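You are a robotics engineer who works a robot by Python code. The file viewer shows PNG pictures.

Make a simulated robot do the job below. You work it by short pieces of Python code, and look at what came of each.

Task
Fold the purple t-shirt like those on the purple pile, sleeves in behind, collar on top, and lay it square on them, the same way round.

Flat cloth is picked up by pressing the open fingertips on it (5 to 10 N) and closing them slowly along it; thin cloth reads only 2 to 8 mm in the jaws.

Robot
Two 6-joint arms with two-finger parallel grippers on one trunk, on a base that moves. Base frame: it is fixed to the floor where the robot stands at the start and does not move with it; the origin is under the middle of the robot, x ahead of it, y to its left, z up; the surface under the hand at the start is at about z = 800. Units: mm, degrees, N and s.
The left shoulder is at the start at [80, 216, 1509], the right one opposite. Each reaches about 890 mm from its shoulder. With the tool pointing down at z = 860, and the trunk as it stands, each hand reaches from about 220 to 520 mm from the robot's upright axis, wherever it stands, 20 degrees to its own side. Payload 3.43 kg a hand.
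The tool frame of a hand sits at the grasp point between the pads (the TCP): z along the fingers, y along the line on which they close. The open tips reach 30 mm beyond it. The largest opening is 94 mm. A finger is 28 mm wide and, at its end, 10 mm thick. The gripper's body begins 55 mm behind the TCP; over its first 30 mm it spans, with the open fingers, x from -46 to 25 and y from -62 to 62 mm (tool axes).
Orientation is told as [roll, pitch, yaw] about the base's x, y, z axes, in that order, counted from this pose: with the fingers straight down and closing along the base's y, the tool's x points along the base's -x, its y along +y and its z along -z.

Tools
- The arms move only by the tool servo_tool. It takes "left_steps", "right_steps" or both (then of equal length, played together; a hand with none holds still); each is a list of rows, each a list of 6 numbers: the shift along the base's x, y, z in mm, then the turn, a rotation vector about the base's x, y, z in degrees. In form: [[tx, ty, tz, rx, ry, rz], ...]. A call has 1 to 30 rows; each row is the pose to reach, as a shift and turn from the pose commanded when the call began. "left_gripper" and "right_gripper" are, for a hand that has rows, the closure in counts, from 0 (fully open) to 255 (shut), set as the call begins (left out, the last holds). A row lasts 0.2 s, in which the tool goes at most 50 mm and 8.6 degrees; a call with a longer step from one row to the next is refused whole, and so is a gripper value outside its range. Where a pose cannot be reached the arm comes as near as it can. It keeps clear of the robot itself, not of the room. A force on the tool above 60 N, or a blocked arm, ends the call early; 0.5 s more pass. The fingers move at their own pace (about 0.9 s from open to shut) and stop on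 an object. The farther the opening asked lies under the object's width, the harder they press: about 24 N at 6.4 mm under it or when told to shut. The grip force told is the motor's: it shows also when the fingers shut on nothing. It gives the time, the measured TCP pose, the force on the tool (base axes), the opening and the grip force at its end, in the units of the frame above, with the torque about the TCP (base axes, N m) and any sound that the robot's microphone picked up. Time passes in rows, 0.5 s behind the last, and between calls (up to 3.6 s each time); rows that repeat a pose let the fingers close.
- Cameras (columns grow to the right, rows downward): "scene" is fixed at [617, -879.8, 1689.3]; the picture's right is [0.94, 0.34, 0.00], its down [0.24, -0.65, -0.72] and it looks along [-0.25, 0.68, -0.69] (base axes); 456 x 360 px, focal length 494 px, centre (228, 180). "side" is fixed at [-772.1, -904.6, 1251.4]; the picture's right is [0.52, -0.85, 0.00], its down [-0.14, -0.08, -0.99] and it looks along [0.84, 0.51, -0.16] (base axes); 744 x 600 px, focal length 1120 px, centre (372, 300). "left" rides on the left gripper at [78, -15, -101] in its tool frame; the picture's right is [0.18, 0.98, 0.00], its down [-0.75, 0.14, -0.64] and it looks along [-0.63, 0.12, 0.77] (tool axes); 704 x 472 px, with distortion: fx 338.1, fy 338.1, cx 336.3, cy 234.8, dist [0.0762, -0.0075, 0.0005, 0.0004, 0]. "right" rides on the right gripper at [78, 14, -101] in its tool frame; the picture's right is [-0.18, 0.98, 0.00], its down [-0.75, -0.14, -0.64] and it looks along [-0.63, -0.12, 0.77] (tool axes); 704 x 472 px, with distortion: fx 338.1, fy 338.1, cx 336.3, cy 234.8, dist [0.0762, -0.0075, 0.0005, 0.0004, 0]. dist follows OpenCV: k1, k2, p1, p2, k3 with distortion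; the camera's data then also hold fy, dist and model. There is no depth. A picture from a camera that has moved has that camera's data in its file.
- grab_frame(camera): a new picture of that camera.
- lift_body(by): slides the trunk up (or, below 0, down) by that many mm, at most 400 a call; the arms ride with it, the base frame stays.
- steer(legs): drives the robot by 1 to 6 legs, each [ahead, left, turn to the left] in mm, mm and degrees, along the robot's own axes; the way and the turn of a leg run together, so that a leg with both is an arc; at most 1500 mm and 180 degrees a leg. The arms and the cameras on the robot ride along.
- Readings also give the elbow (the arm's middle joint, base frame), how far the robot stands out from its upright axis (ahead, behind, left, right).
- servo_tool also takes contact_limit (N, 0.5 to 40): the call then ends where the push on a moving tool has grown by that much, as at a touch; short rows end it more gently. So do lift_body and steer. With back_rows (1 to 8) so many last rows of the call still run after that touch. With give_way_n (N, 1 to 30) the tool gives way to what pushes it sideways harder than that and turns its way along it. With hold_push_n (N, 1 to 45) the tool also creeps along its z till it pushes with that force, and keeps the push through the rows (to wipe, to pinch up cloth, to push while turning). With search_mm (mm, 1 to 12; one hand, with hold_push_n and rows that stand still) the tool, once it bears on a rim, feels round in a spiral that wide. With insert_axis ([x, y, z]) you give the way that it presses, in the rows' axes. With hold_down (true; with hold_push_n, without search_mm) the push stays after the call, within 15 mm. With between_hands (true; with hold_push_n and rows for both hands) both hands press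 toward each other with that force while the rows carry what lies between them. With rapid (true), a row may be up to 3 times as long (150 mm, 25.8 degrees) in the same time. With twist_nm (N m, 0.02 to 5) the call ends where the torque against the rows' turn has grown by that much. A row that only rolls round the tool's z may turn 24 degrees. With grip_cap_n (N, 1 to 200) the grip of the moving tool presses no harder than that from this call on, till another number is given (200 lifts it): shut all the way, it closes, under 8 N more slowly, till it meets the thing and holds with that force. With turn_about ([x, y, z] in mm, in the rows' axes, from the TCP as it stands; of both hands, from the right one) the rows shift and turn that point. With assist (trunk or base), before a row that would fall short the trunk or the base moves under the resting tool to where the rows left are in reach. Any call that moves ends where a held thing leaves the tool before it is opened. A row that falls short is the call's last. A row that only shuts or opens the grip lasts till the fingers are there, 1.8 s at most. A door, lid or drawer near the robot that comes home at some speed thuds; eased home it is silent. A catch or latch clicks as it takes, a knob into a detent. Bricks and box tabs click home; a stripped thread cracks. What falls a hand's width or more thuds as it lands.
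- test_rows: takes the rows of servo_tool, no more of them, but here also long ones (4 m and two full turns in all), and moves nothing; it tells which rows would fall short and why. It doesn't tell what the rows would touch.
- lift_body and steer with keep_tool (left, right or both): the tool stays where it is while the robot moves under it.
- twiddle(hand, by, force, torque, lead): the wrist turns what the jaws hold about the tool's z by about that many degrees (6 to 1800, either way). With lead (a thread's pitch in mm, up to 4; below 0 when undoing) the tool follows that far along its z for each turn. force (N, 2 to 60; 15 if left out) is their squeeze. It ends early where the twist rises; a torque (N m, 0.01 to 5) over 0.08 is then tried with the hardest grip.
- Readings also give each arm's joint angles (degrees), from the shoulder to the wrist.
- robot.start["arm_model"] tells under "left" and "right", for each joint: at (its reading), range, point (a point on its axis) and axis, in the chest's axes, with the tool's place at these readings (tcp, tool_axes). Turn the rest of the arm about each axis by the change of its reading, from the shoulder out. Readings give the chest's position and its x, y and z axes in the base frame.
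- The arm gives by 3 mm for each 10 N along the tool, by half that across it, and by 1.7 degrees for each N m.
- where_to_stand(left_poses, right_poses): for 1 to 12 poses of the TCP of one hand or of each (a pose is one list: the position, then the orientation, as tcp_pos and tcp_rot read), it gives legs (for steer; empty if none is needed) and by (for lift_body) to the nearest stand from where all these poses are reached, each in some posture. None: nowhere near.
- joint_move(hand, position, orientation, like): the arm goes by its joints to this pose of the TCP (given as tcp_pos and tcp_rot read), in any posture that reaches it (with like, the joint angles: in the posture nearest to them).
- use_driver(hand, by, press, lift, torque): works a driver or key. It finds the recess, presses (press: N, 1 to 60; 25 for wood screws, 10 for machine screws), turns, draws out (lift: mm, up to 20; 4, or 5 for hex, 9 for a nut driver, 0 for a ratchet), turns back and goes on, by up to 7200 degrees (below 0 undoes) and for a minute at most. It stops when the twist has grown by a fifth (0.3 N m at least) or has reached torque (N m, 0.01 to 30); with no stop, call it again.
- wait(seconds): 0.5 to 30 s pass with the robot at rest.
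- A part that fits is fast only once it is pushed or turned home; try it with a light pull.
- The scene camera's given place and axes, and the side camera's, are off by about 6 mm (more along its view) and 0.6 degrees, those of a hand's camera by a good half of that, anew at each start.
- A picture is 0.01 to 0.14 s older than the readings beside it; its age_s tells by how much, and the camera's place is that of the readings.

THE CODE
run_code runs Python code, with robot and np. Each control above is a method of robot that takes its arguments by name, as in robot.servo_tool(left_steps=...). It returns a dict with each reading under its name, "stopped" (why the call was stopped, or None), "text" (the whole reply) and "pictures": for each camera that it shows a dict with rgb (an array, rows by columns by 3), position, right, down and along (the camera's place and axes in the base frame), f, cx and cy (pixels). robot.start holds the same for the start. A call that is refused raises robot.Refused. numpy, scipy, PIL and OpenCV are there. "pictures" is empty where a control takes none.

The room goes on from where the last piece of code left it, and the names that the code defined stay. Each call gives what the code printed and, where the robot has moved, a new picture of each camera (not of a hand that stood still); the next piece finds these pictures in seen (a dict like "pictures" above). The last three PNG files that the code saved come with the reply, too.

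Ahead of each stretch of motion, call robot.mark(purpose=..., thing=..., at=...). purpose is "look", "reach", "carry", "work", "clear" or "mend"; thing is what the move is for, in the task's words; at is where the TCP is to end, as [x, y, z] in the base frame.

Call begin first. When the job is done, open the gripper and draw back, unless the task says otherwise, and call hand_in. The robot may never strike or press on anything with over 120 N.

Request:
begin()

```text
The code runs in /workdir/runs/start0.
clock: 0.0
left_tcp_pos: [505.4, -9.8, 1048.4]
left_tcp_rot: [0.0, 0.1, 0.0]
left_force: [0.0, 0.0, 0.0]
left_torque: [0.0, 0.0, 0.0]
left_finger_gap: 94.0
left_grip_force: 0.1
left_joint angles: [-27.9, 21.8, 0.0, 87.1, 0.0, -109.0, 27.9]
left_elbow: [229.0, 136.0, 1186.0]
right_tcp_pos: [260.0, -290.7, 1049.2]
right_tcp_rot: [0.0, 0.0, 0.0]
right_force: [0.0, 0.0, 0.0]
right_torque: [0.0, 0.0, 0.0]
right_finger_gap: 94.0
right_grip_force: 0.1
right_joint angles: [22.7, -23.6, 0.0, 137.1, 0.0, -113.5, -22.7]
right_elbow: [-23.0, -173.0, 1162.0]
trunk travel left (down, up): [-840.0, 0.0]
robot x, y, heading: [0.5, 4.6, -0.1]
stands out: [560.0, 330.0, 310.0, 350.0]
chest position: [0.2, -0.1, 1508.4]
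chest axes: [[1.0, 0.0, -0.0002], [0.0, 1.0, 0.0001], [0.0002, -0.0001, 1.0]]
at 0 s; pictures: scene, right, left, side
```

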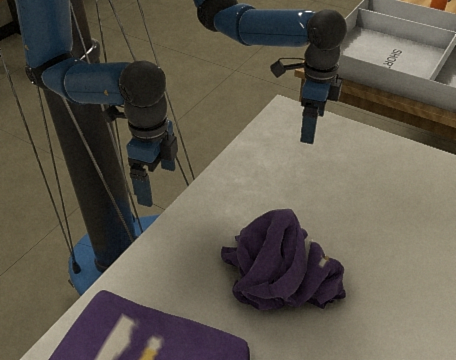

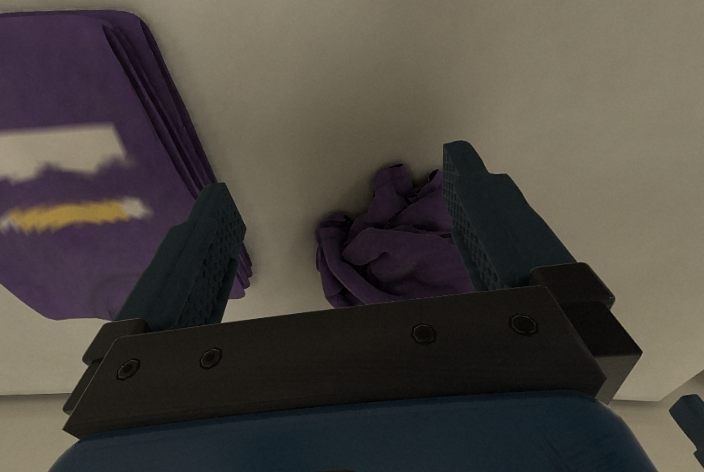

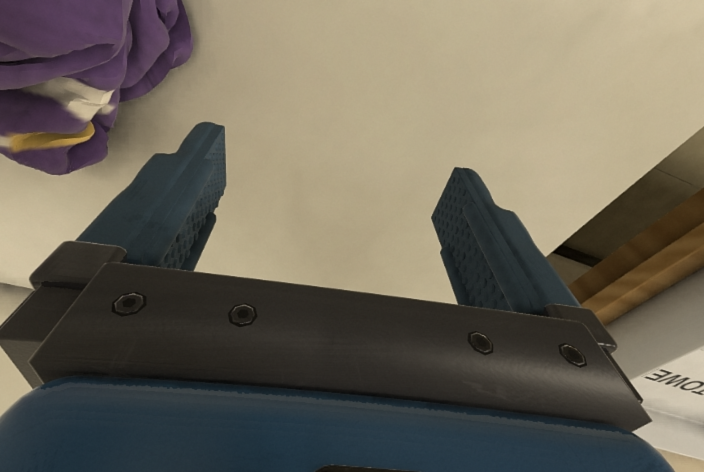

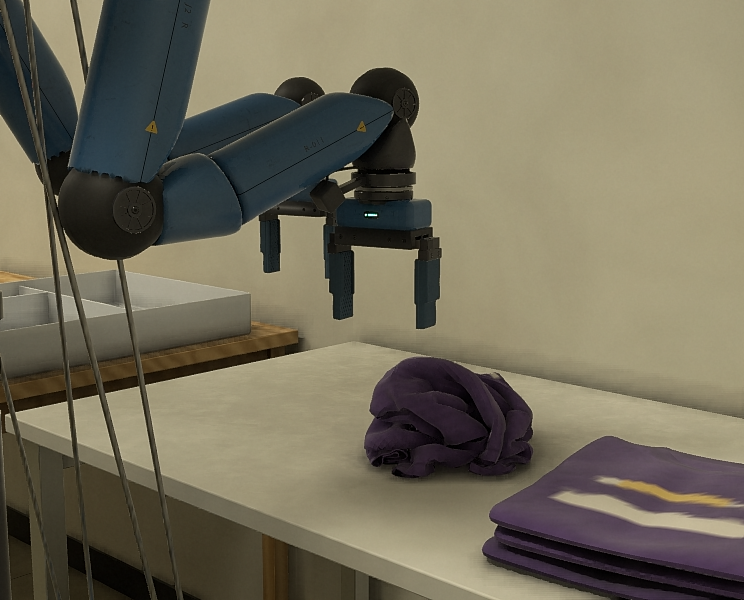

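```python
import numpy as np, cv2, json
from PIL import Image
S=robot.start
print(S.keys())
for k,v in S['pictures'].items():
    print(k,{a:(b if a!='rgb' else b.shape) for a,b in v.items()})
print(S['arm_model'])
def save(p,name,scale=2,crop=None,gamma=1.0):
    im=p['rgb'] if isinstance(p,dict) else p
    if crop: im=im[crop[1]:crop[3],crop[0]:crop[2]]
    im=(255*(im/255.)**gamma).astype(np.uint8)
    im=cv2.resize(im,None,fx=scale,fy=scale,interpolation=cv2.INTER_CUBIC)
    Image.fromarray(im).save(name)
save(S['pictures']['scene'],'a.png',3,gamma=.7)
save(S['pictures']['right'],'b.png',2,gamma=.7)
save(S['pictures']['side'],'c.png',3,crop=(330,320,744,600),gamma=.7)
```

```text
dict_keys(['stopped', 'text', 'clock', 'left_tcp_pos', 'left_tcp_rot', 'left_force', 'left_torque', 'left_finger_gap', 'left_grip_force', 'left_joint angles', 'left_elbow', 'right_tcp_pos', 'right_tcp_rot', 'right_force', 'right_torque', 'right_finger_gap', 'right_grip_force', 'right_joint angles', 'right_elbow', 'trunk travel left (down, up)', 'robot x, y, heading', 'stands out', 'chest position', 'chest axes', 'pictures', 'arm_model'])
scene {'position': array([ 617. , -879.8, 1689.3]), 'right': array([0.9402, 0.3405, 0.    ]), 'down': array([ 0.2361, -0.6519, -0.7206]), 'along': array([-0.2454,  0.6775, -0.6933]), 'f': 494.5, 'cx': 228.0, 'cy': 180.0, 'age_s': 0.027, 'rgb': (360, 456, 3)}
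right {'position': array([ 182.1, -275.3, 1150.1]), 'right': array([0.1836, 0.983 , 0.001 ]), 'down': array([ 0.7541, -0.1415,  0.6413]), 'along': array([ 0.6306, -0.1171, -0.7673]), 'f': 338.1, 'cx': 336.3, 'cy': 234.8, 'fy': 338.1, 'dist': array([ 0.0762, -0.0075,  0.0005,  0.0004,  0.    ]), 'model': 'radial', 'age_s': 0.049, 'rgb': (472, 704, 3)}
left {'position': array([ 428.6,  -24.6, 1149.4]), 'right': array([-0.1834,  0.983 ,  0.0021]), 'down': array([0.7553, 0.1395, 0.6403]), 'along': array([ 0.6292,  0.119 , -0.7681]), 'f': 338.1, 'cx': 336.3, 'cy': 234.8, 'fy': 338.1, 'dist': array([ 0.0762, -0.0075,  0.0005,  0.0004,  0.    ]), 'model': 'radial', 'age_s': 0.027, 'rgb': (472, 704, 3)}
side {'position': array([-772.1, -904.6, 1251.4]), 'right': array([ 0.5211, -0.8535,  0.    ]), 'down': array([-0.1372, -0.0838, -0.987 ]), 'along': array([ 0.8424,  0.5143, -0.1608]), 'f': 1119.6, 'cx': 372.0, 'cy': 300.0, 'age_s': 0.041, 'rgb': (600, 744, 3)}
{'left': {'at': [-27.92, 21.83, 0.0, 87.05, 0.0, -108.96, 27.89], 'range': [[-107.0, 107.0], [-66.0, 124.0], [0.0, 0.0], [2.0, 147.0], [-164.0, 164.0], [-115.0, 115.0], [-172.0, 172.0]], 'point': [[79.8, 215.7, 102.1], [79.8, 215.7, 0.2], [115.5, 196.8, -100.7], [229.2, 136.5, -322.5], [324.8, 85.9, -324.6], [505.3, -9.8, -254.7], [505.2, -9.8, -324.7]], 'axis': [[-0.0002, 0.0001, 1.0], [-0.4683, -0.8836, 0.0], [0.0, 0.0, 0.0], [-0.4683, -0.8836, 0.0], [-0.836, 0.4431, -0.3237], [-0.4683, -0.8836, 0.0], [0.0012, -0.0006, 1.0]], 'slides': [False, False, False, False, False, False, False], 'tcp': [505.1, -9.7, -459.7], 'tool_axes': [[-1.0, 0.0005, 0.0012], [0.0005, 1.0, 0.0006], [-0.0012, 0.0006, -1.0]]}, 'right': {'at': [22.66, -23.6, 0.0, 137.11, 0.02, -113.48, -22.68], 'range': [[-107.0, 107.0], [-66.0, 124.0], [0.0, 0.0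], [2.0, 147.0], [-164.0, 164.0], [-115.0, 115.0], [-172.0, 172.0]], 'point': [[79.8, -215.5, 102.1], [79.8, -215.5, 0.2], [39.6, -198.8, -99.4], [-22.8, -172.7, -346.7], [76.8, -214.3, -340.1], [259.5, -290.6, -253.9], [259.6, -290.6, -323.9]], 'axis': [[0.0002, -0.0001, -1.0], [-0.3853, -0.9228, 0.0], [0.0, 0.0, 0.0], [-0.3853, -0.9228, 0.0], [0.8461, -0.3533, 0.399], [-0.3852, -0.9228, -0.0003], [0.0007, 0.0, -1.0]], 'slides': [False, False, False, False, False, False, False], 'tcp': [259.7, -290.6, -458.9], 'tool_axes': [[-1.0, -0.0004, -0.0007], [-0.0004, 1.0, 0.0], [0.0007, 0.0, -1.0]]}}
at 0 s; pictures: a.png, b.png, c.png
```

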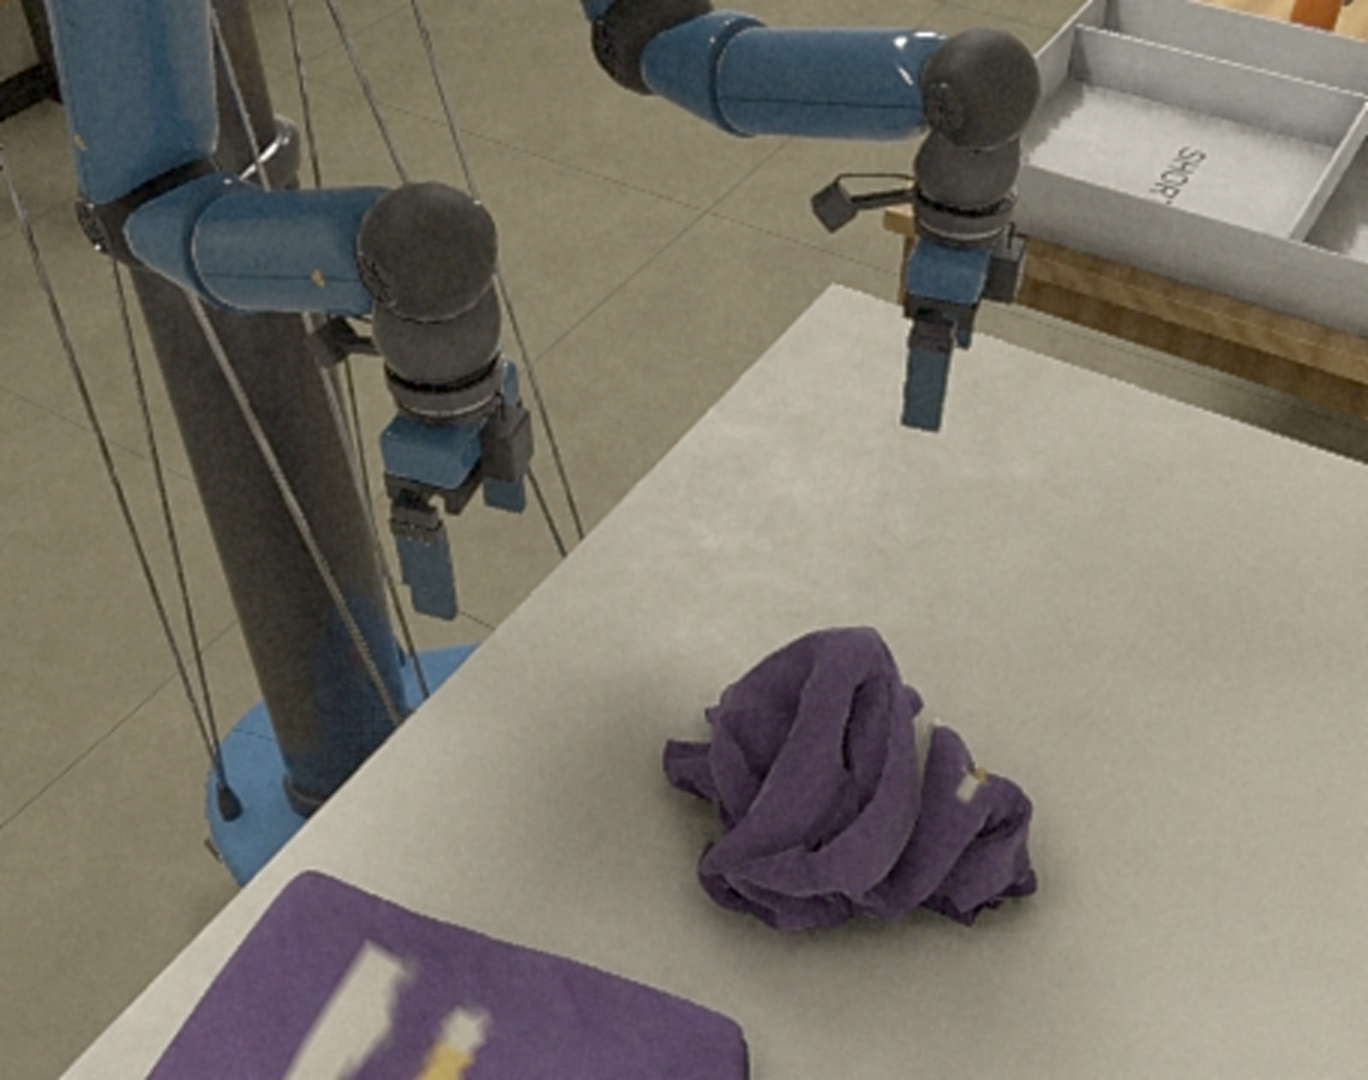

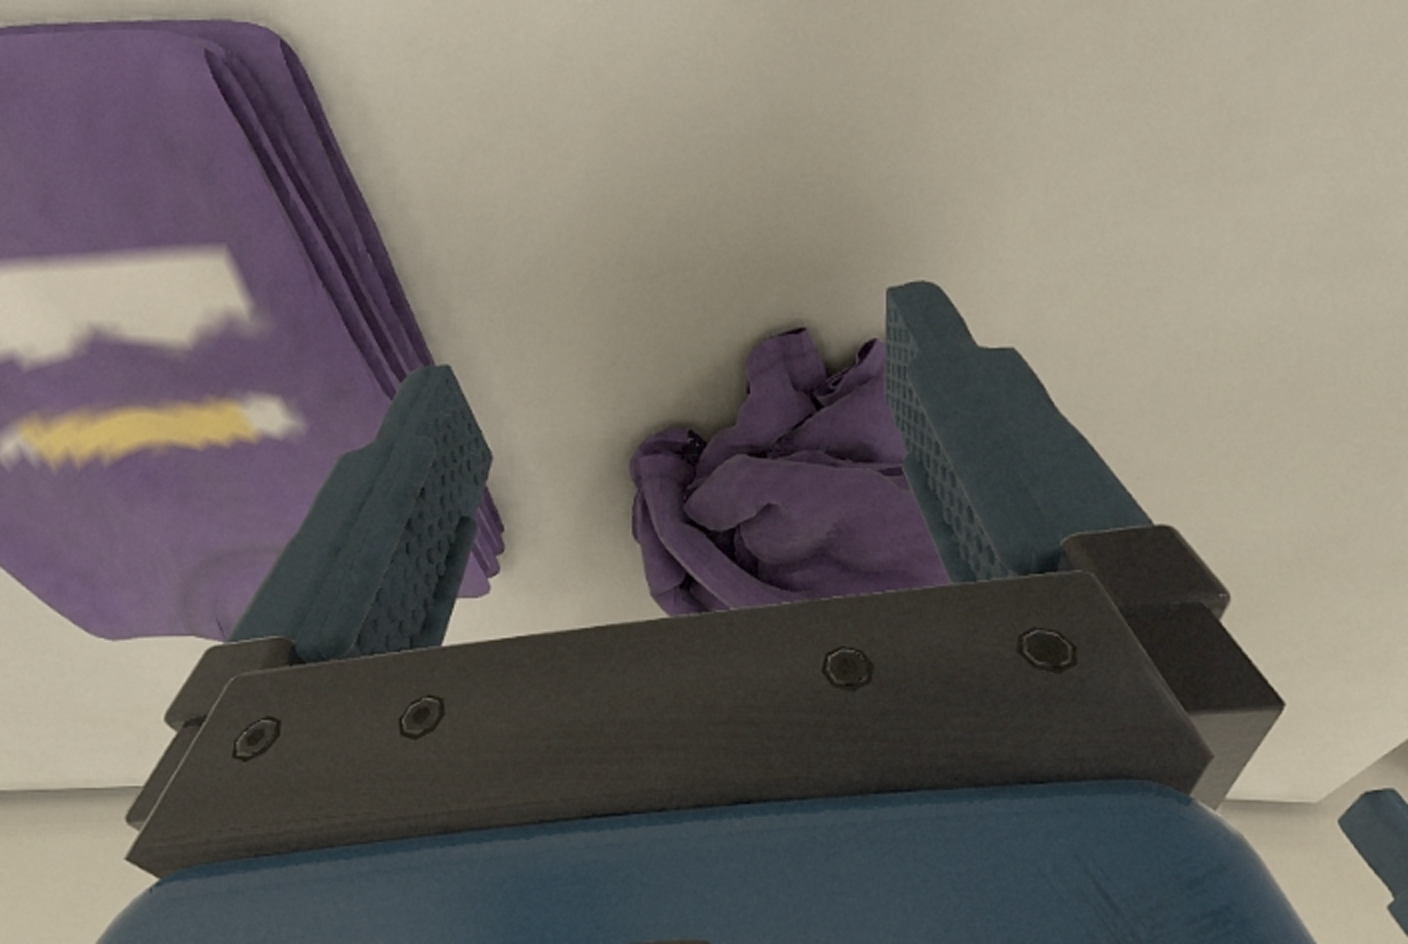

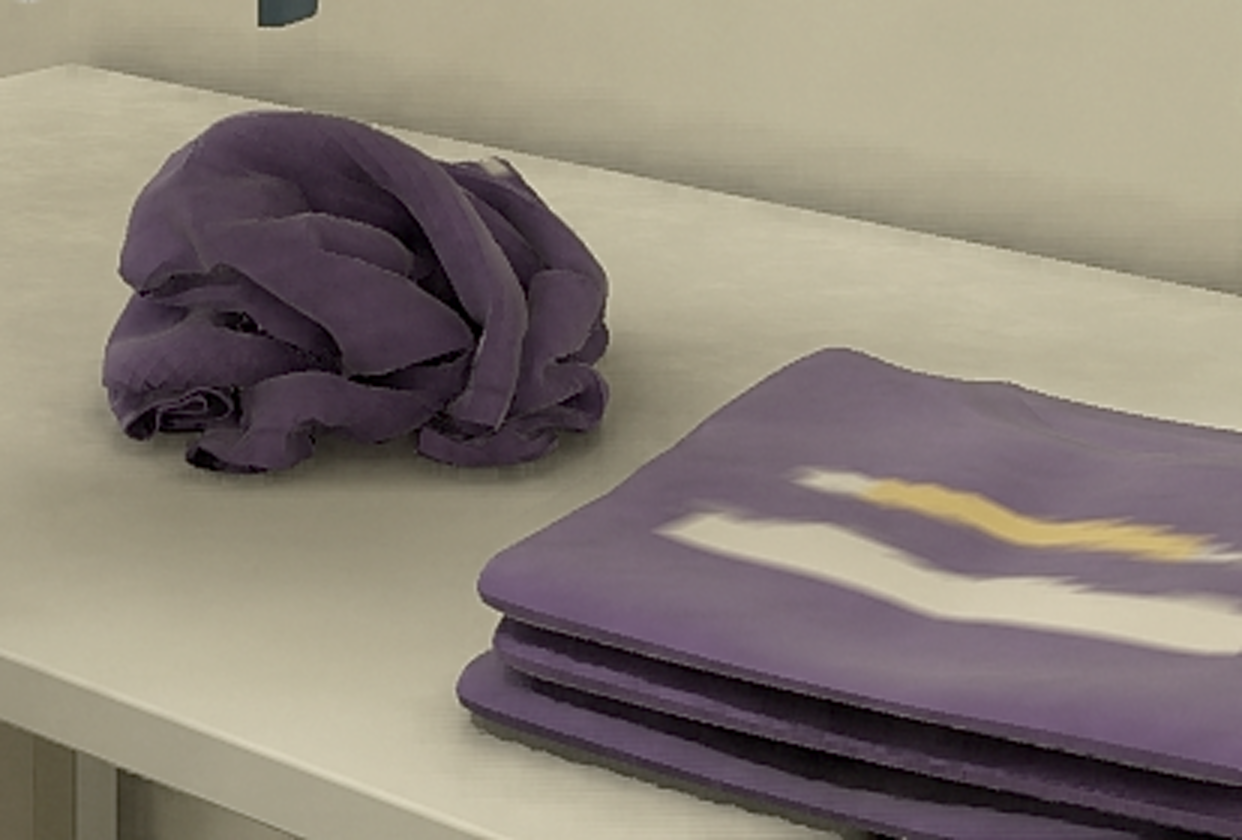

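```python
from scipy.spatial.transform import Rotation as Rot
def KD(p):
    K=np.array([[p['f'],0,p['cx']],[0,p.get('fy',p['f']),p['cy']],[0,0,1.]])
    D=np.array(p.get('dist',[0,0,0,0,0]),float)
    return K,D
def Rc(p): return np.array([p['right'],p['down'],p['along']],float)
def ray(p,u,v):
    K,D=KD(p)
    x,y=cv2.undistortPoints(np.array([[[u,v]]],float),K,D)[0,0]
    d=Rc(p).T@np.array([x,y,1.]); return d/np.linalg.norm(d)
def onz(p,u,v,z=800):
    d=ray(p,u,v); o=np.array(p['position'],float); return o+d*(z-o[2])/d[2]
def proj(p,P):
    P=np.atleast_2d(np.array(P,float)); c=(P-np.array(p['position']))@Rc(p).T
    K,D=KD(p); x=c[:,0]/c[:,2]; y=c[:,1]/c[:,2]; r2=x*x+y*y
    k=1+D[0]*r2+D[1]*r2*r2
    xd=x*k+2*D[2]*x*y+D[3]*(r2+2*x*x); yd=y*k+D[2]*(r2+2*y*y)+2*D[3]*x*y
    uv=np.stack([K[0,0]*xd+K[0,2],K[1,1]*yd+K[1,2]],1)
    uv[(c[:,2]<=1)|(r2>4)]=-1e4
    return uv
def tri(*obs):
    A=np.zeros((3,3));b=np.zeros(3)
    for p,u,v in obs:
        d=ray(p,u,v);M=np.eye(3)-np.outer(d,d);A+=M;b+=M@np.array(p['position'])
    X=np.linalg.solve(A,b)
    return X,[round(float(np.linalg.norm(np.cross(X-p['position'],ray(p,u,v)))),1) for p,u,v in obs]
def ortho(p,name=None,z=800,xr=(150,1000),yr=(-900,500),s=1.0,gamma=.7,grid=100,pts=()):
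    # up = +x, left=+y
    xs=np.arange(xr[1],xr[0],-1/s); ys=np.arange(yr[1],yr[0],-1/s)
    X,Y=np.meshgrid(xs,ys,indexing='ij')
    uv=proj(p,np.stack([X.ravel(),Y.ravel(),np.full(X.size,z)],1)).reshape(*X.shape,2).astype(np.float32)
    im=cv2.remap(p['rgb'],uv[...,0],uv[...,1],cv2.INTER_CUBIC)
    im=(255*(im/255.)**gamma).astype(np.uint8).copy()
    if grid:
        ov=im.copy()
        for x in range(int(np.ceil(xr[0]/grid)*grid),xr[1]+1,grid):
            r=int((xr[1]-x)*s); cv2.line(ov,(0,r),(im.shape[1],r),(0,255,255),1); cv2.putText(im,str(x),(2,r-2),0,.45,(255,60,0),1);cv2.putText(ov,str(x),(2,r-2),0,.45,(255,60,0),1)
        for y in range(int(np.ceil(yr[0]/grid)*grid),yr[1]+1,grid):
            c=int((yr[1]-y)*s); cv2.line(ov,(c,0),(c,im.shape[0]),(0,255,255),1); cv2.putText(im,str(y),(c+2,12),0,.45,(255,60,0),1);cv2.putText(ov,str(y),(c+2,12),0,.45,(255,60,0),1)
        im=cv2.addWeighted(im,.72,ov,.28,0)
    for q in pts: cv2.circle(im,(int((yr[1]-q[1])*s),int((xr[1]-q[0])*s)),4,(255,0,0),1)
    if name: Image.fromarray(im).save(name)
    return im
P0=S['pictures']
ortho(P0['scene'],'a.png');ortho(P0['right'],'b.png',xr=(150,1100),yr=(-1100,500),s=.9);ortho(P0['side'],'c.png')
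print(tri((P0['scene'],278,95),(P0['side'],4,416)))
print(tri((P0['scene'],103,290.5),(P0['side'],490,512),(P0['right'],100,19)))
print(tri((P0['scene'],247,342),(P0['side'],608,436),(P0['right'],243,296)))
```

```text
(array([320.0592373 , 398.76307384, 810.8908326 ]), [4.4, 4.4])
(array([ 198.23831194, -447.61079379,  861.8344165 ]), [1.8, 2.7, 3.5])
(array([ 500.21601478, -459.17649243,  865.97301713]), [1.7, 5.3, 5.0])
at 0 s; pictures: a.png, b.png, c.png
```

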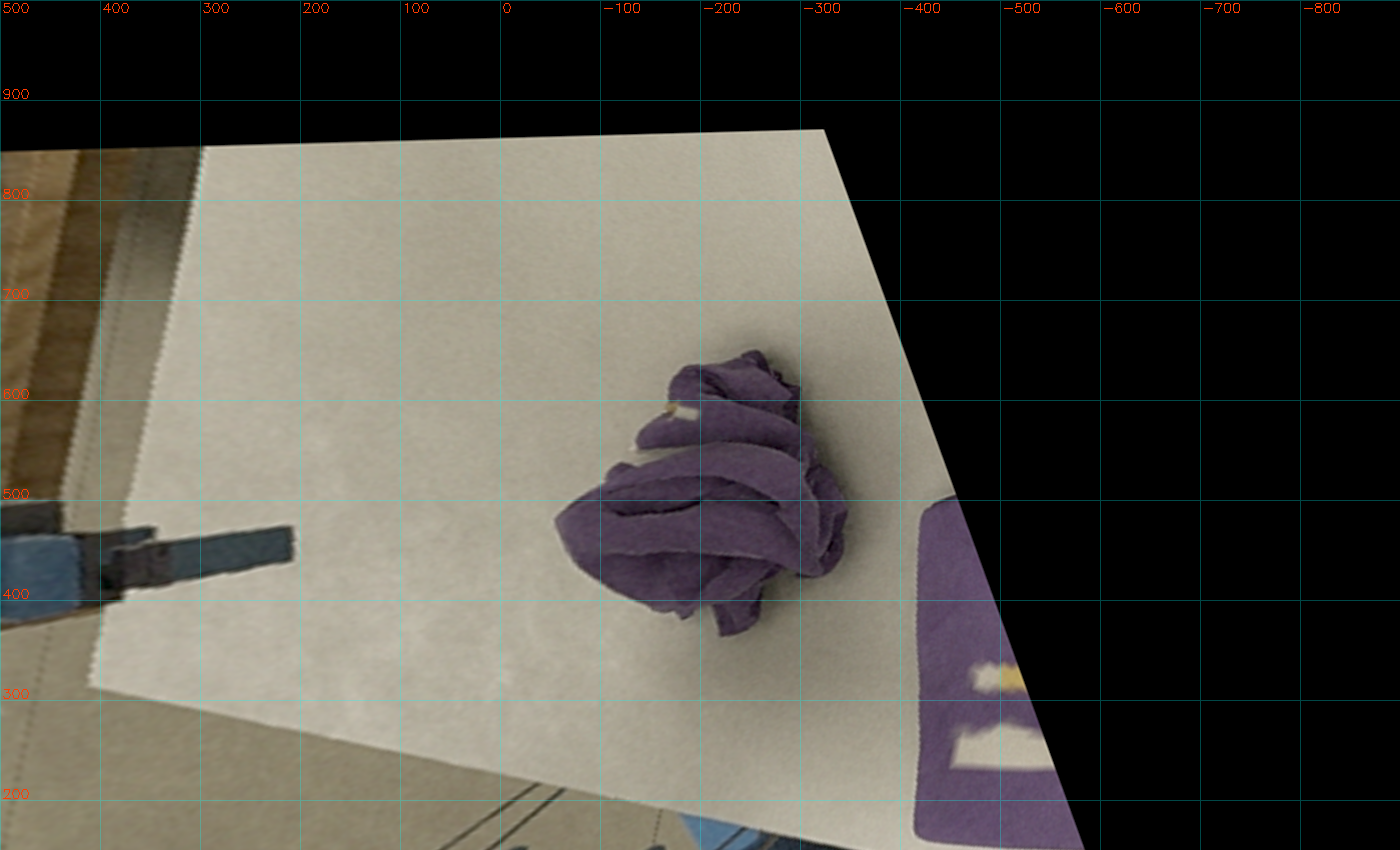

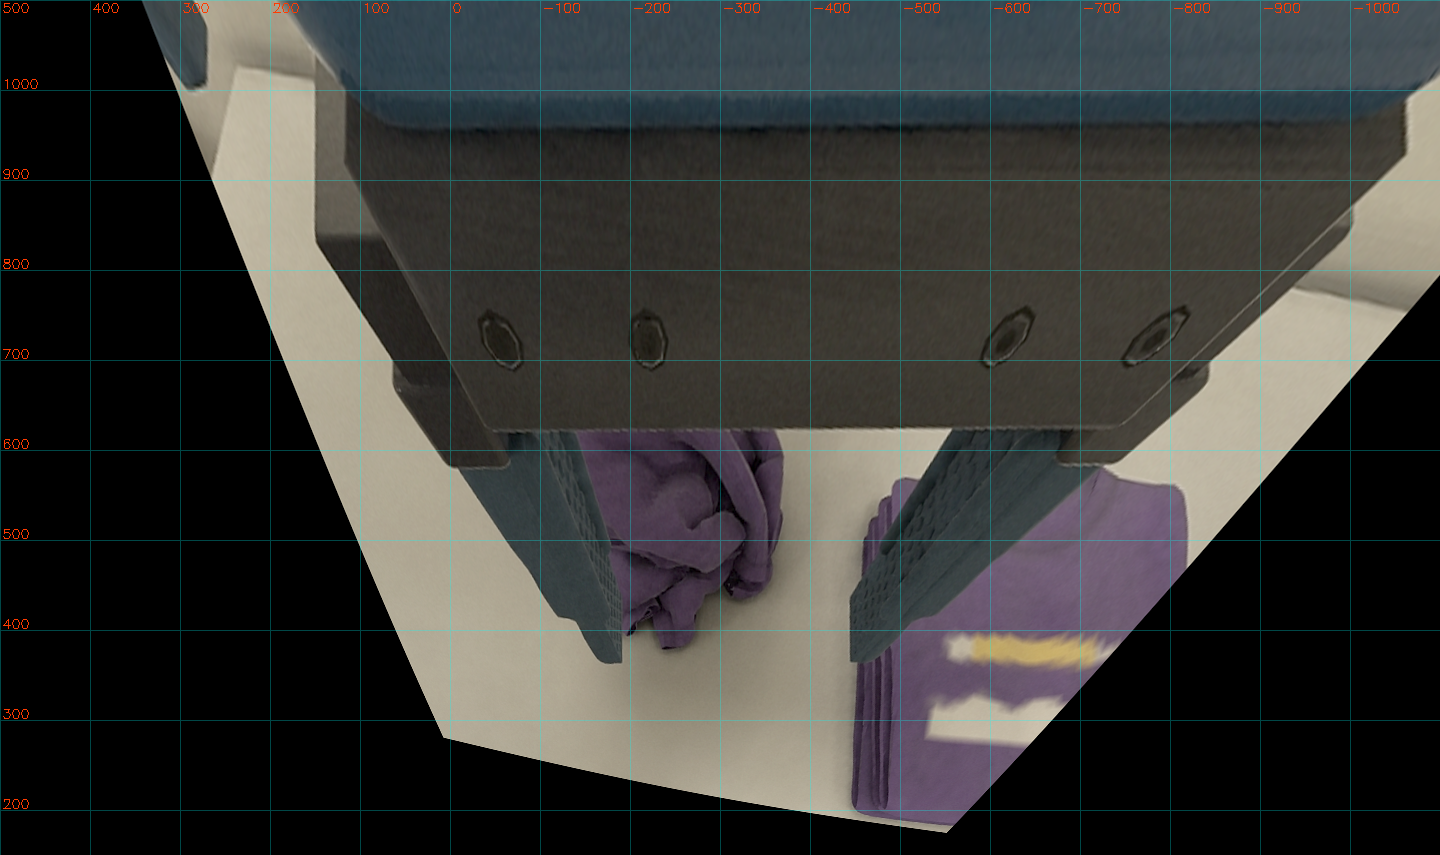

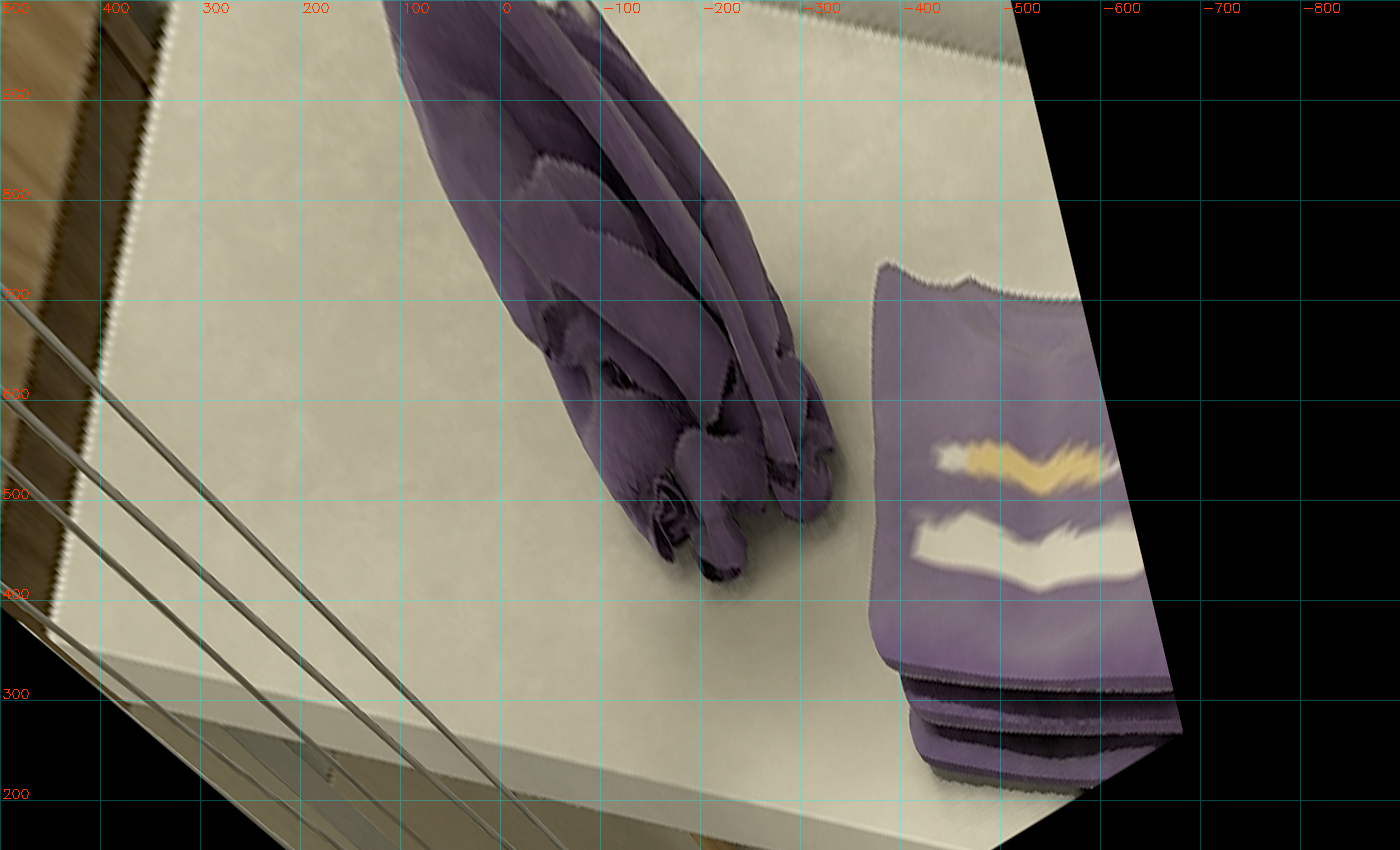

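```python
import time
def avg(cam,n=6):
    ims=[];
    for i in range(n):
        r=robot.grab_frame(camera=cam); p=r['pictures'][cam]; ims.append(p['rgb'].astype(float))
    p=dict(p); p['rgb']=np.mean(ims,0).round().astype(np.uint8); return p
t=time.time()
A={c:avg(c,4) for c in ['scene','side','left','right']}
print(time.time()-t)
save(A['right'],'a.png',6,crop=(300,150,490,320),gamma=.55)
save(A['left'],'b.png',5,crop=(0,0,220,190),gamma=.7)
save(A['side'],'c.png',7,crop=(355,345,545,490),gamma=.55)
```

```text
6.076406955718994
at 0 s; pictures: a.png, b.png, c.png
```

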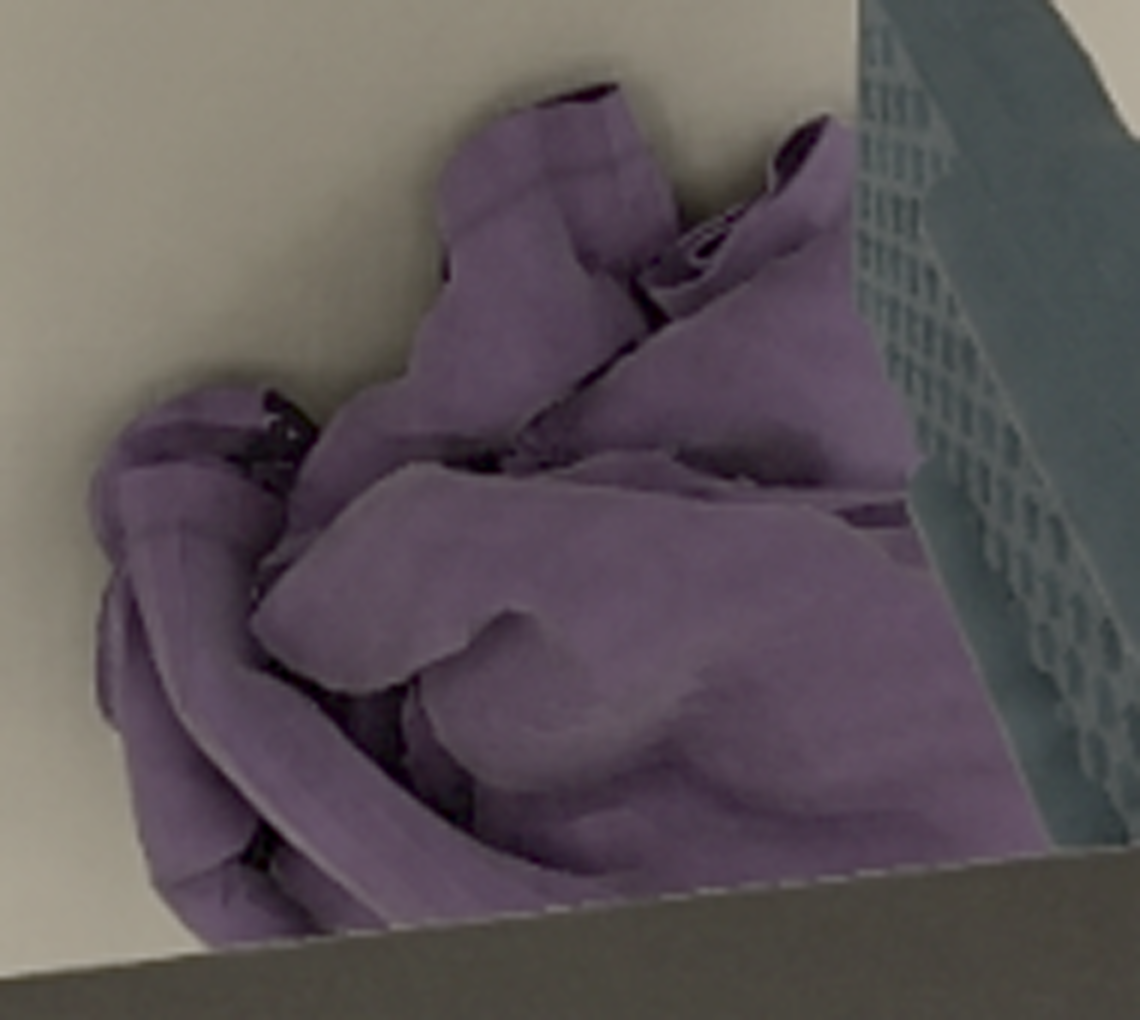

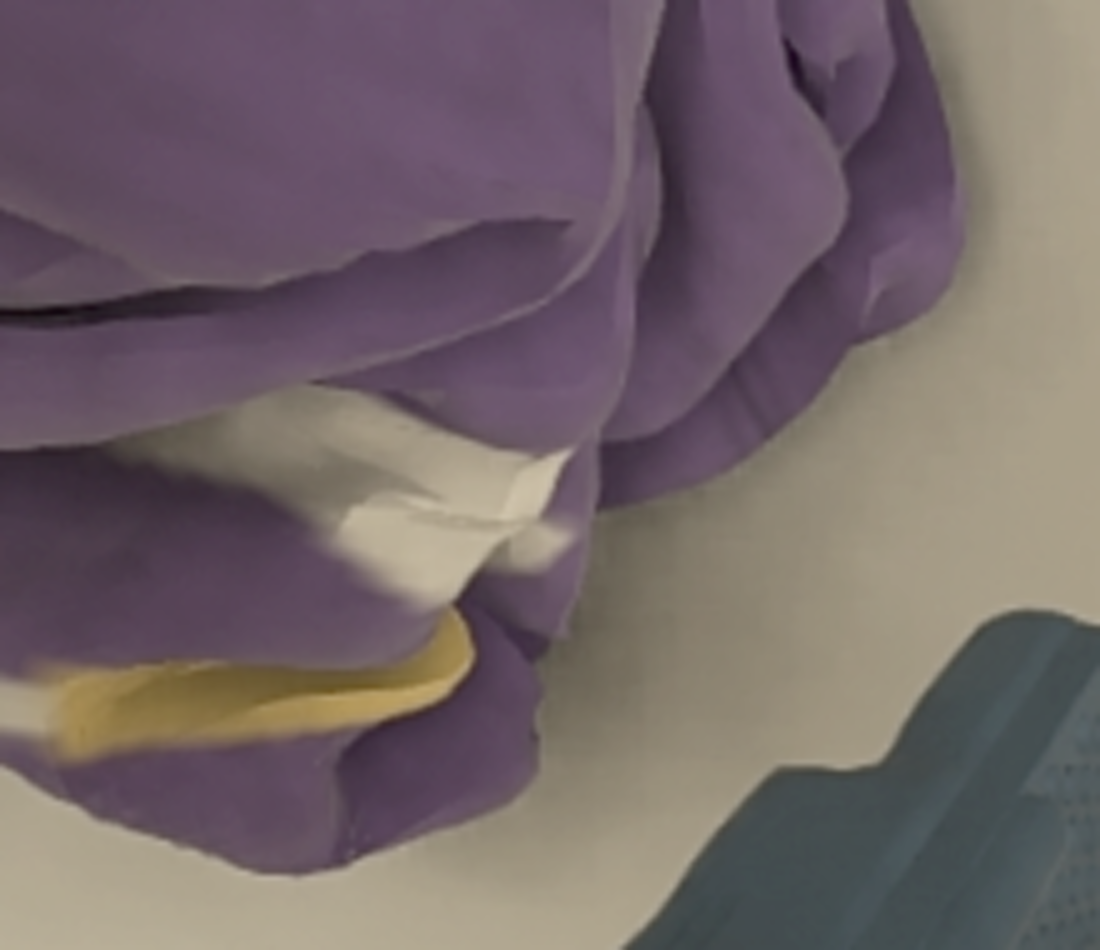

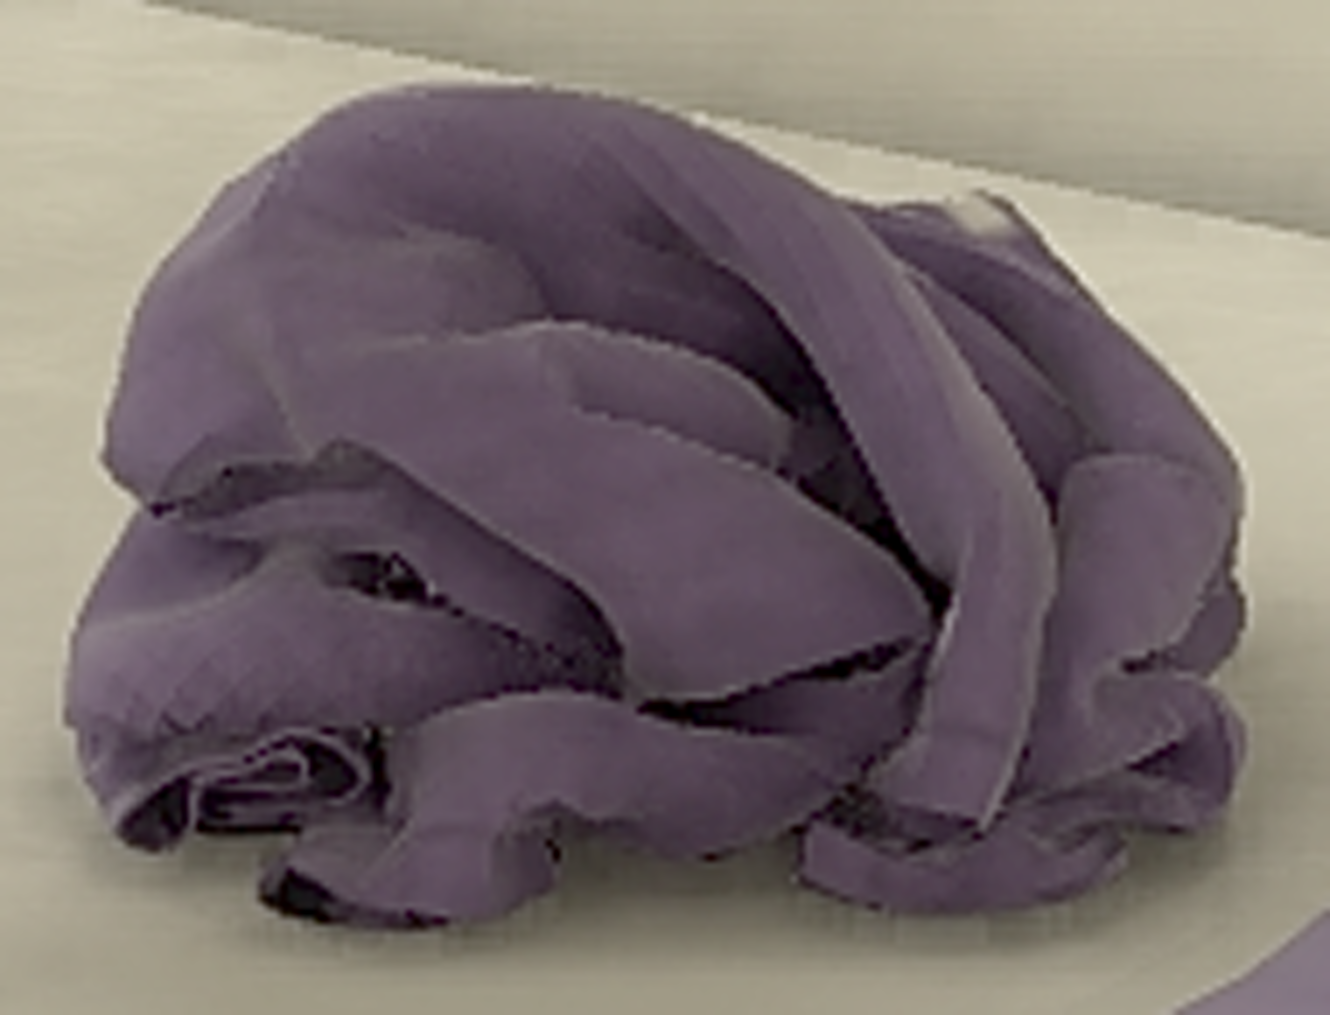

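```python
from scipy.optimize import least_squares
from scipy.spatial.transform import Slerp
AM=S['arm_model']
R0=np.diag([-1.,1,-1])
def rpy2R(r): return Rot.from_euler('xyz',r,degrees=True).as_matrix()@R0
def R2rpy(R): return Rot.from_matrix(R@R0.T).as_euler('xyz',degrees=True)
def fk(h,q,full=False):
    m=AM[h]; R=np.eye(3); t=np.zeros(3); pts=[]
    for i in range(7):
        a=np.array(m['axis'][i]); p=np.array(m['point'][i]); pts.append(R@p+t)
        if i==2: continue
        Ri=Rot.from_rotvec(a/np.linalg.norm(a)*np.radians(q[i]-m['at'][i])).as_matrix()
        t=t+R@(p-Ri@p); R=R@Ri
    P=R@np.array(m['tcp'])+t; Rt=R@np.array(m['tool_axes']).T
    return (P,Rt,pts) if full else (P,Rt)
ST=dict(S)
def upd(r):
    for k,v in r.items():
        if k not in('pictures',): ST[k]=v
    return r
def chest(): return np.array(ST['chest position'],float),np.array(ST['chest axes'],float).T
IDX=[0,1,3,4,5,6]
def ik(h,P,R,q0=None,ch=None):
    c,Rch=ch if ch is not None else chest()
    Pl=Rch.T@(np.array(P,float)-c); Rl=Rch.T@R
    rg=np.array(AM[h]['range'])[IDX]
    q0=np.array(ST[h+'_joint angles'] if q0 is None else q0,float)
    def f(x):
        q=np.zeros(7);q[IDX]=x;p,r=fk(h,q)
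        return np.r_[p-Pl,200*Rot.from_matrix(r@Rl.T).as_rotvec(),1e-3*(x-q0[IDX])]
    s=least_squares(f,np.clip(q0[IDX],rg[:,0]+.01,rg[:,1]-.01),bounds=(rg[:,0],rg[:,1]))
    q=np.zeros(7);q[IDX]=s.x
    return q.round(1),round(float(np.linalg.norm(s.fun[:6])),1)
def pose(h): return np.array(ST[h+'_tcp_pos'],float),rpy2R(ST[h+'_tcp_rot'])
def brief(r):
    print('t',r.get('clock'),'stopped:',r.get('stopped'))
    for h in('left','right'):
        if h+'_tcp_pos' in r: print(' ',h,r[h+'_tcp_pos'],r[h+'_tcp_rot'],'F',r.get(h+'_force'),'gap',r.get(h+'_finger_gap'),'gf',r.get(h+'_grip_force'),'q',r.get(h+'_joint angles'))
    print('  chest',r.get('chest position'),r.get('robot x, y, heading'))
print(tri((A['right'],396,166),(A['side'],396,470),(A['scene'],222,252)))
for uv in [(373,185),(385,168),(403,164),(412,186),(438,170),(408,195),(320,229),(345,229)]: print(uv,onz(A['right'],*uv,815).round())
print(tri((A['right'],438,170),(A['side'],373,463)))
print(tri((A['right'],320,229),(A['side'],495.5,463)))
print(ik('right',[385,-240,830],rpy2R([0,-20,0])))
for z,p in [(1200,-30),(1400,-60),(1600,-80),(1750,-90),(1850,-90)]:
    print(z,ik('right',[520,-150,z],rpy2R([0,p,0])))
print(S['text'])
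```

```text
(array([ 371.84151869, -244.4081989 ,  820.61133803]), [2.0, 5.4, 5.3])
(373, 185) [ 392. -271.  815.]
(385, 168) [ 373. -256.  815.]
(403, 164) [ 372. -236.  815.]
(412, 186) [ 402. -228.  815.]
(438, 170) [ 386. -199.  815.]
(408, 195) [ 413. -233.  815.]
(320, 229) [ 444. -345.  815.]
(345, 229) [ 450. -314.  815.]
(array([ 381.00177315, -201.48058924,  824.53001899]), [0.5, 0.5])
(array([ 432.91346219, -343.50873238,  832.53715092]), [2.6, 2.6])
(array([  5.9, -14.9,   0. ,  88.3,   2.5, -53.5,  -7.1]), 0.0)
1200 (array([ -11. ,   11.5,    0. ,  127.8,   -5.8, -109.7,    7.6]), 0.0)
1400 (array([ -14. ,   24.6,    0. ,  146.4,  -13. , -111.3,    2.3]), 0.0)
1600 (array([ -15.9,   51.9,    0. ,  145.3,  -17.8, -115. ,   -5.3]), 6.3)
1750 (array([ -16. ,   74.4,    0. ,  132.8,  -18.2, -115. ,   -8.2]), 4.5)
1850 (array([ -16.3,   90.2,    0. ,  117.4,  -18.7, -115. ,   -8.6]), 6.1)
clock: 0.0
left_tcp_pos: [505.4, -9.8, 1048.4]
left_tcp_rot: [0.0, 0.1, 0.0]
left_force: [0.0, 0.0, 0.0]
left_torque: [0.0, 0.0, 0.0]
left_finger_gap: 94.0
left_grip_force: 0.1
left_joint angles: [-27.9, 21.8, 0.0, 87.1, 0.0, -109.0, 27.9]
left_elbow: [229.0, 136.0, 1186.0]
right_tcp_pos: [260.0, -290.7, 1049.2]
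right_tcp_rot: [0.0, 0.0, 0.0]
right_force: [0.0, 0.0, 0.0]
right_torque: [0.0, 0.0, 0.0]
right_finger_gap: 94.0
right_grip_force: 0.1
right_joint angles: [22.7, -23.6, 0.0, 137.1, 0.0, -113.5, -22.7]
right_elbow: [-23.0, -173.0, 1162.0]
trunk travel left (down, up): [-840.0, 0.0]
robot x, y, heading: [0.5, 4.6, -0.1]
stands out: [560.0, 330.0, 310.0, 350.0]
chest position: [0.2, -0.1, 1508.4]
chest axes: [[1.0, 0.0, -0.0002], [0.0, 1.0, 0.0001], [0.0002, -0.0001, 1.0]]
at 0 s; pictures: none, as the robot has not moved
```

```python
from scipy.interpolate import PchipInterpolator, CubicSpline
def toR(r): 
    r=np.array(r,float); return r if r.shape==(3,3) else rpy2R(r)
def mkpath(h,wps,ts=None):
    P,R=pose(h); Ps=[P]; Rs=[R]
    for w in wps:
        Ps.append(np.array(w[0],float)); Rs.append(Rs[-1] if w[1] is None else toR(w[1]))
    Ps=np.array(Ps)
    d=[max(np.linalg.norm(Ps[i+1]-Ps[i])/50,np.degrees(Rot.from_matrix(Rs[i+1]@Rs[i].T).magnitude())/8.6,1e-3) for i in range(len(Ps)-1)]
    return Ps,Rs,np.array(d)
def plan(left=None,right=None,v=0.9,n=None,hold=0,ease=True,lin=False,maxstep=49.,maxrot=8.4):
    H={h:mkpath(h,w) for h,w in(('left',left),('right',right)) if w}
    same=len(set(len(x[2]) for x in H.values()))==1
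    if same:
        d=np.max([x[2] for x in H.values()],0); D={h:d for h in H}
    else: D={h:H[h][2] for h in H}
    L=max(d.sum() for d in D.values())
    N=n or max(2,int(np.ceil(L/v))+(1 if ease else 0))
    while True:
        w=np.ones(N)
        if ease and N>=4: w[0]=.45;w[-1]=.45
        if ease and N>=8: w[0]=.3;w[1]=.75;w[-1]=.3;w[-2]=.75
        u=np.cumsum(w)/w.sum(); out={};ok=True;absd={}
        for h,(Ps,Rs,_) in H.items():
            k=np.r_[0,np.cumsum(D[h])]/D[h].sum(); k[-1]=1;uu=np.clip(u,0,1)
            pp=np.stack([np.interp(uu,k,Ps[:,i]) for i in range(3)],1) if (lin or len(Ps)==2) else PchipInterpolator(k,Ps)(uu)
            rr=Slerp(k,Rot.from_matrix(np.array(Rs)))(uu)
            rows=np.c_[pp-Ps[0],np.degrees((rr*Rot.from_matrix(Rs[0]).inv()).as_rotvec())]
            st=np.linalg.norm(np.diff(np.vstack([Ps[0],pp]),axis=0),axis=1).max()
            ra=Rot.concatenate([Rot.from_matrix(Rs[0]),rr]); sr=np.degrees((ra[1:]*ra[:-1].inv()).magnitude()).max()
            if st>maxstep or sr>maxrot: ok=False
            out[h+'_steps']=[[round(float(x),2) for x in r] for r in rows]+[[round(float(x),2) for x in rows[-1]]]*hold
        if ok: return out
        N+=1
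def check(pl,every=1,ch=None,verbose=True,q0=None):
    worst={}
    for h in('left','right'):
        if h+'_steps' not in pl: continue
        P,R=pose(h); q=None; res=[]
        for i,r in enumerate(pl[h+'_steps']):
            q,e=ik(h,P+r[:3],Rot.from_rotvec(np.radians(r[3:])).as_matrix()@R,q,ch); res.append((e,q))
        qs=np.array([x[1] for x in res]); es=[x[0] for x in res]
        if verbose: print(h,'rows',len(res),'max err',max(es),'at',int(np.argmax(es)),'qend',qs[-1],'max dq',np.abs(np.diff(qs,axis=0)).max().round() if len(qs)>1 else 0)
        worst[h]=max(es)
    return worst
def test(pl):
    r=robot.test_rows(**pl); print(r['text']); return r
def run(pl,lg=None,rg=None,**kw):
    a=dict(pl)
    if lg is not None:a['left_gripper']=int(lg)
    if rg is not None:a['right_gripper']=int(rg)
    t=time.time(); r=upd(robot.servo_tool(**a,**kw)); brief(r); print('  wall',round(time.time()-t,1)); return r
def cnt(gap): return int(round(255*(1-gap/94)))
pl=plan(right=[([362,-250,890],[0,-15,0])]); check(pl)
robot.mark(purpose='reach',thing='purple t-shirt',at=[385,-250,830])
r=run(pl,rg=cnt(62))
print(r['text'])
```

```text
right rows 6 max err 0.0 at 0 qend [  8.5 -18.7   0.  103.6   2.3 -70.   -9.1] max dq 9.0
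t 1.7 stopped: None
  left [505.7, -9.9, 1048.0] [0.0, 0.1, 0.0] F [-0.3, -0.2, 0.3] gap 94.0 gf 0.0 q [-27.9, 21.8, 0.0, 87.0, 0.0, -108.9, 27.9]
  right [361.7, -250.0, 889.9] [0.0, -15.1, -0.1] F [-3.1, -0.7, -0.4] gap 62.0 gf 0.0 q [8.5, -18.9, 0.0, 103.7, 2.3, -69.9, -9.0]
  chest [0.4, -0.1, 1508.4] [0.5, 4.6, -0.1]
  wall 1.1
clock: 1.7
left_tcp_pos: [505.7, -9.9, 1048.0]
left_tcp_rot: [0.0, 0.1, 0.0]
left_force: [-0.3, -0.2, 0.3]
left_torque: [0.07, -0.06, 0.01]
left_finger_gap: 94.0
left_grip_force: 0.0
left_joint angles: [-27.9, 21.8, 0.0, 87.0, 0.0, -108.9, 27.9]
left_elbow: [230.0, 136.0, 1186.0]
right_tcp_pos: [361.7, -250.0, 889.9]
right_tcp_rot: [0.0, -15.1, -0.1]
right_force: [-3.1, -0.7, -0.4]
right_torque: [0.01, -0.27, 0.1]
right_finger_gap: 62.0
right_grip_force: 0.0
right_joint angles: [8.5, -18.9, 0.0, 103.7, 2.3, -69.9, -9.0]
right_elbow: [-1.0, -203.0, 1154.0]
right joints allow a turn about the tool's z of: [180.0, -160.0]
trunk travel left (down, up): [-840.0, 0.0]
robot x, y, heading: [0.5, 4.6, -0.1]
stands out: [560.0, 330.0, 310.0, 300.0]
chest position: [0.4, -0.1, 1508.4]
chest axes: [[1.0, 0.0, -0.0003], [0.0, 1.0, 0.0001], [0.0003, -0.0001, 1.0]]
at 2 s; pictures: scene, right, side
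```

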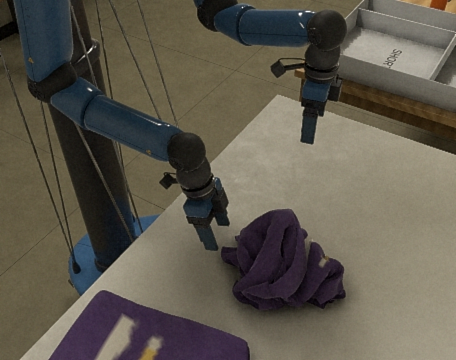

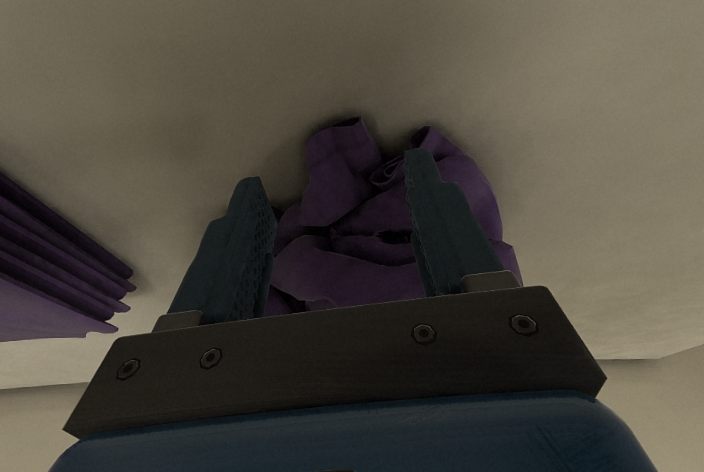

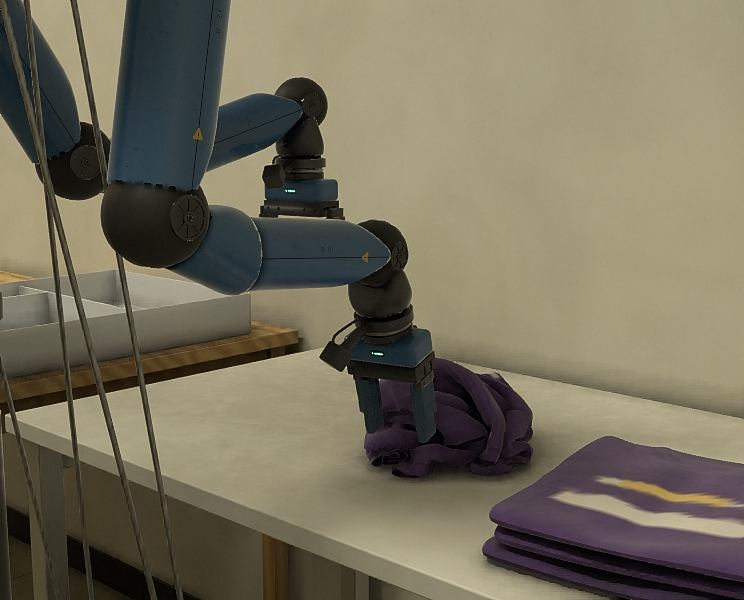

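```python
B=avg('right',6)
save(B,'a.png',5,crop=(260,100,520,320),gamma=.5)
print(tri((A['right'],403,164),(B,360,117)))
print(tri((A['right'],438,170),(B,428,126)))
for uv in [(306,150),(360,117),(381,160),(335,125),(340,170)]: print(uv,onz(B,*uv,820).round())
```

```text
(array([ 375.20214648, -235.09465079,  809.65541105]), [0.6, 0.6])
(array([ 388.89865661, -198.19217474,  810.98702044]), [0.2, 0.2])
(306, 150) [ 383. -266.  820.]
(360, 117) [ 368. -235.  820.]
(381, 160) [ 399. -226.  820.]
(335, 125) [ 370. -248.  820.]
(340, 170) [ 402. -251.  820.]
at 2 s; pictures: a.png
```

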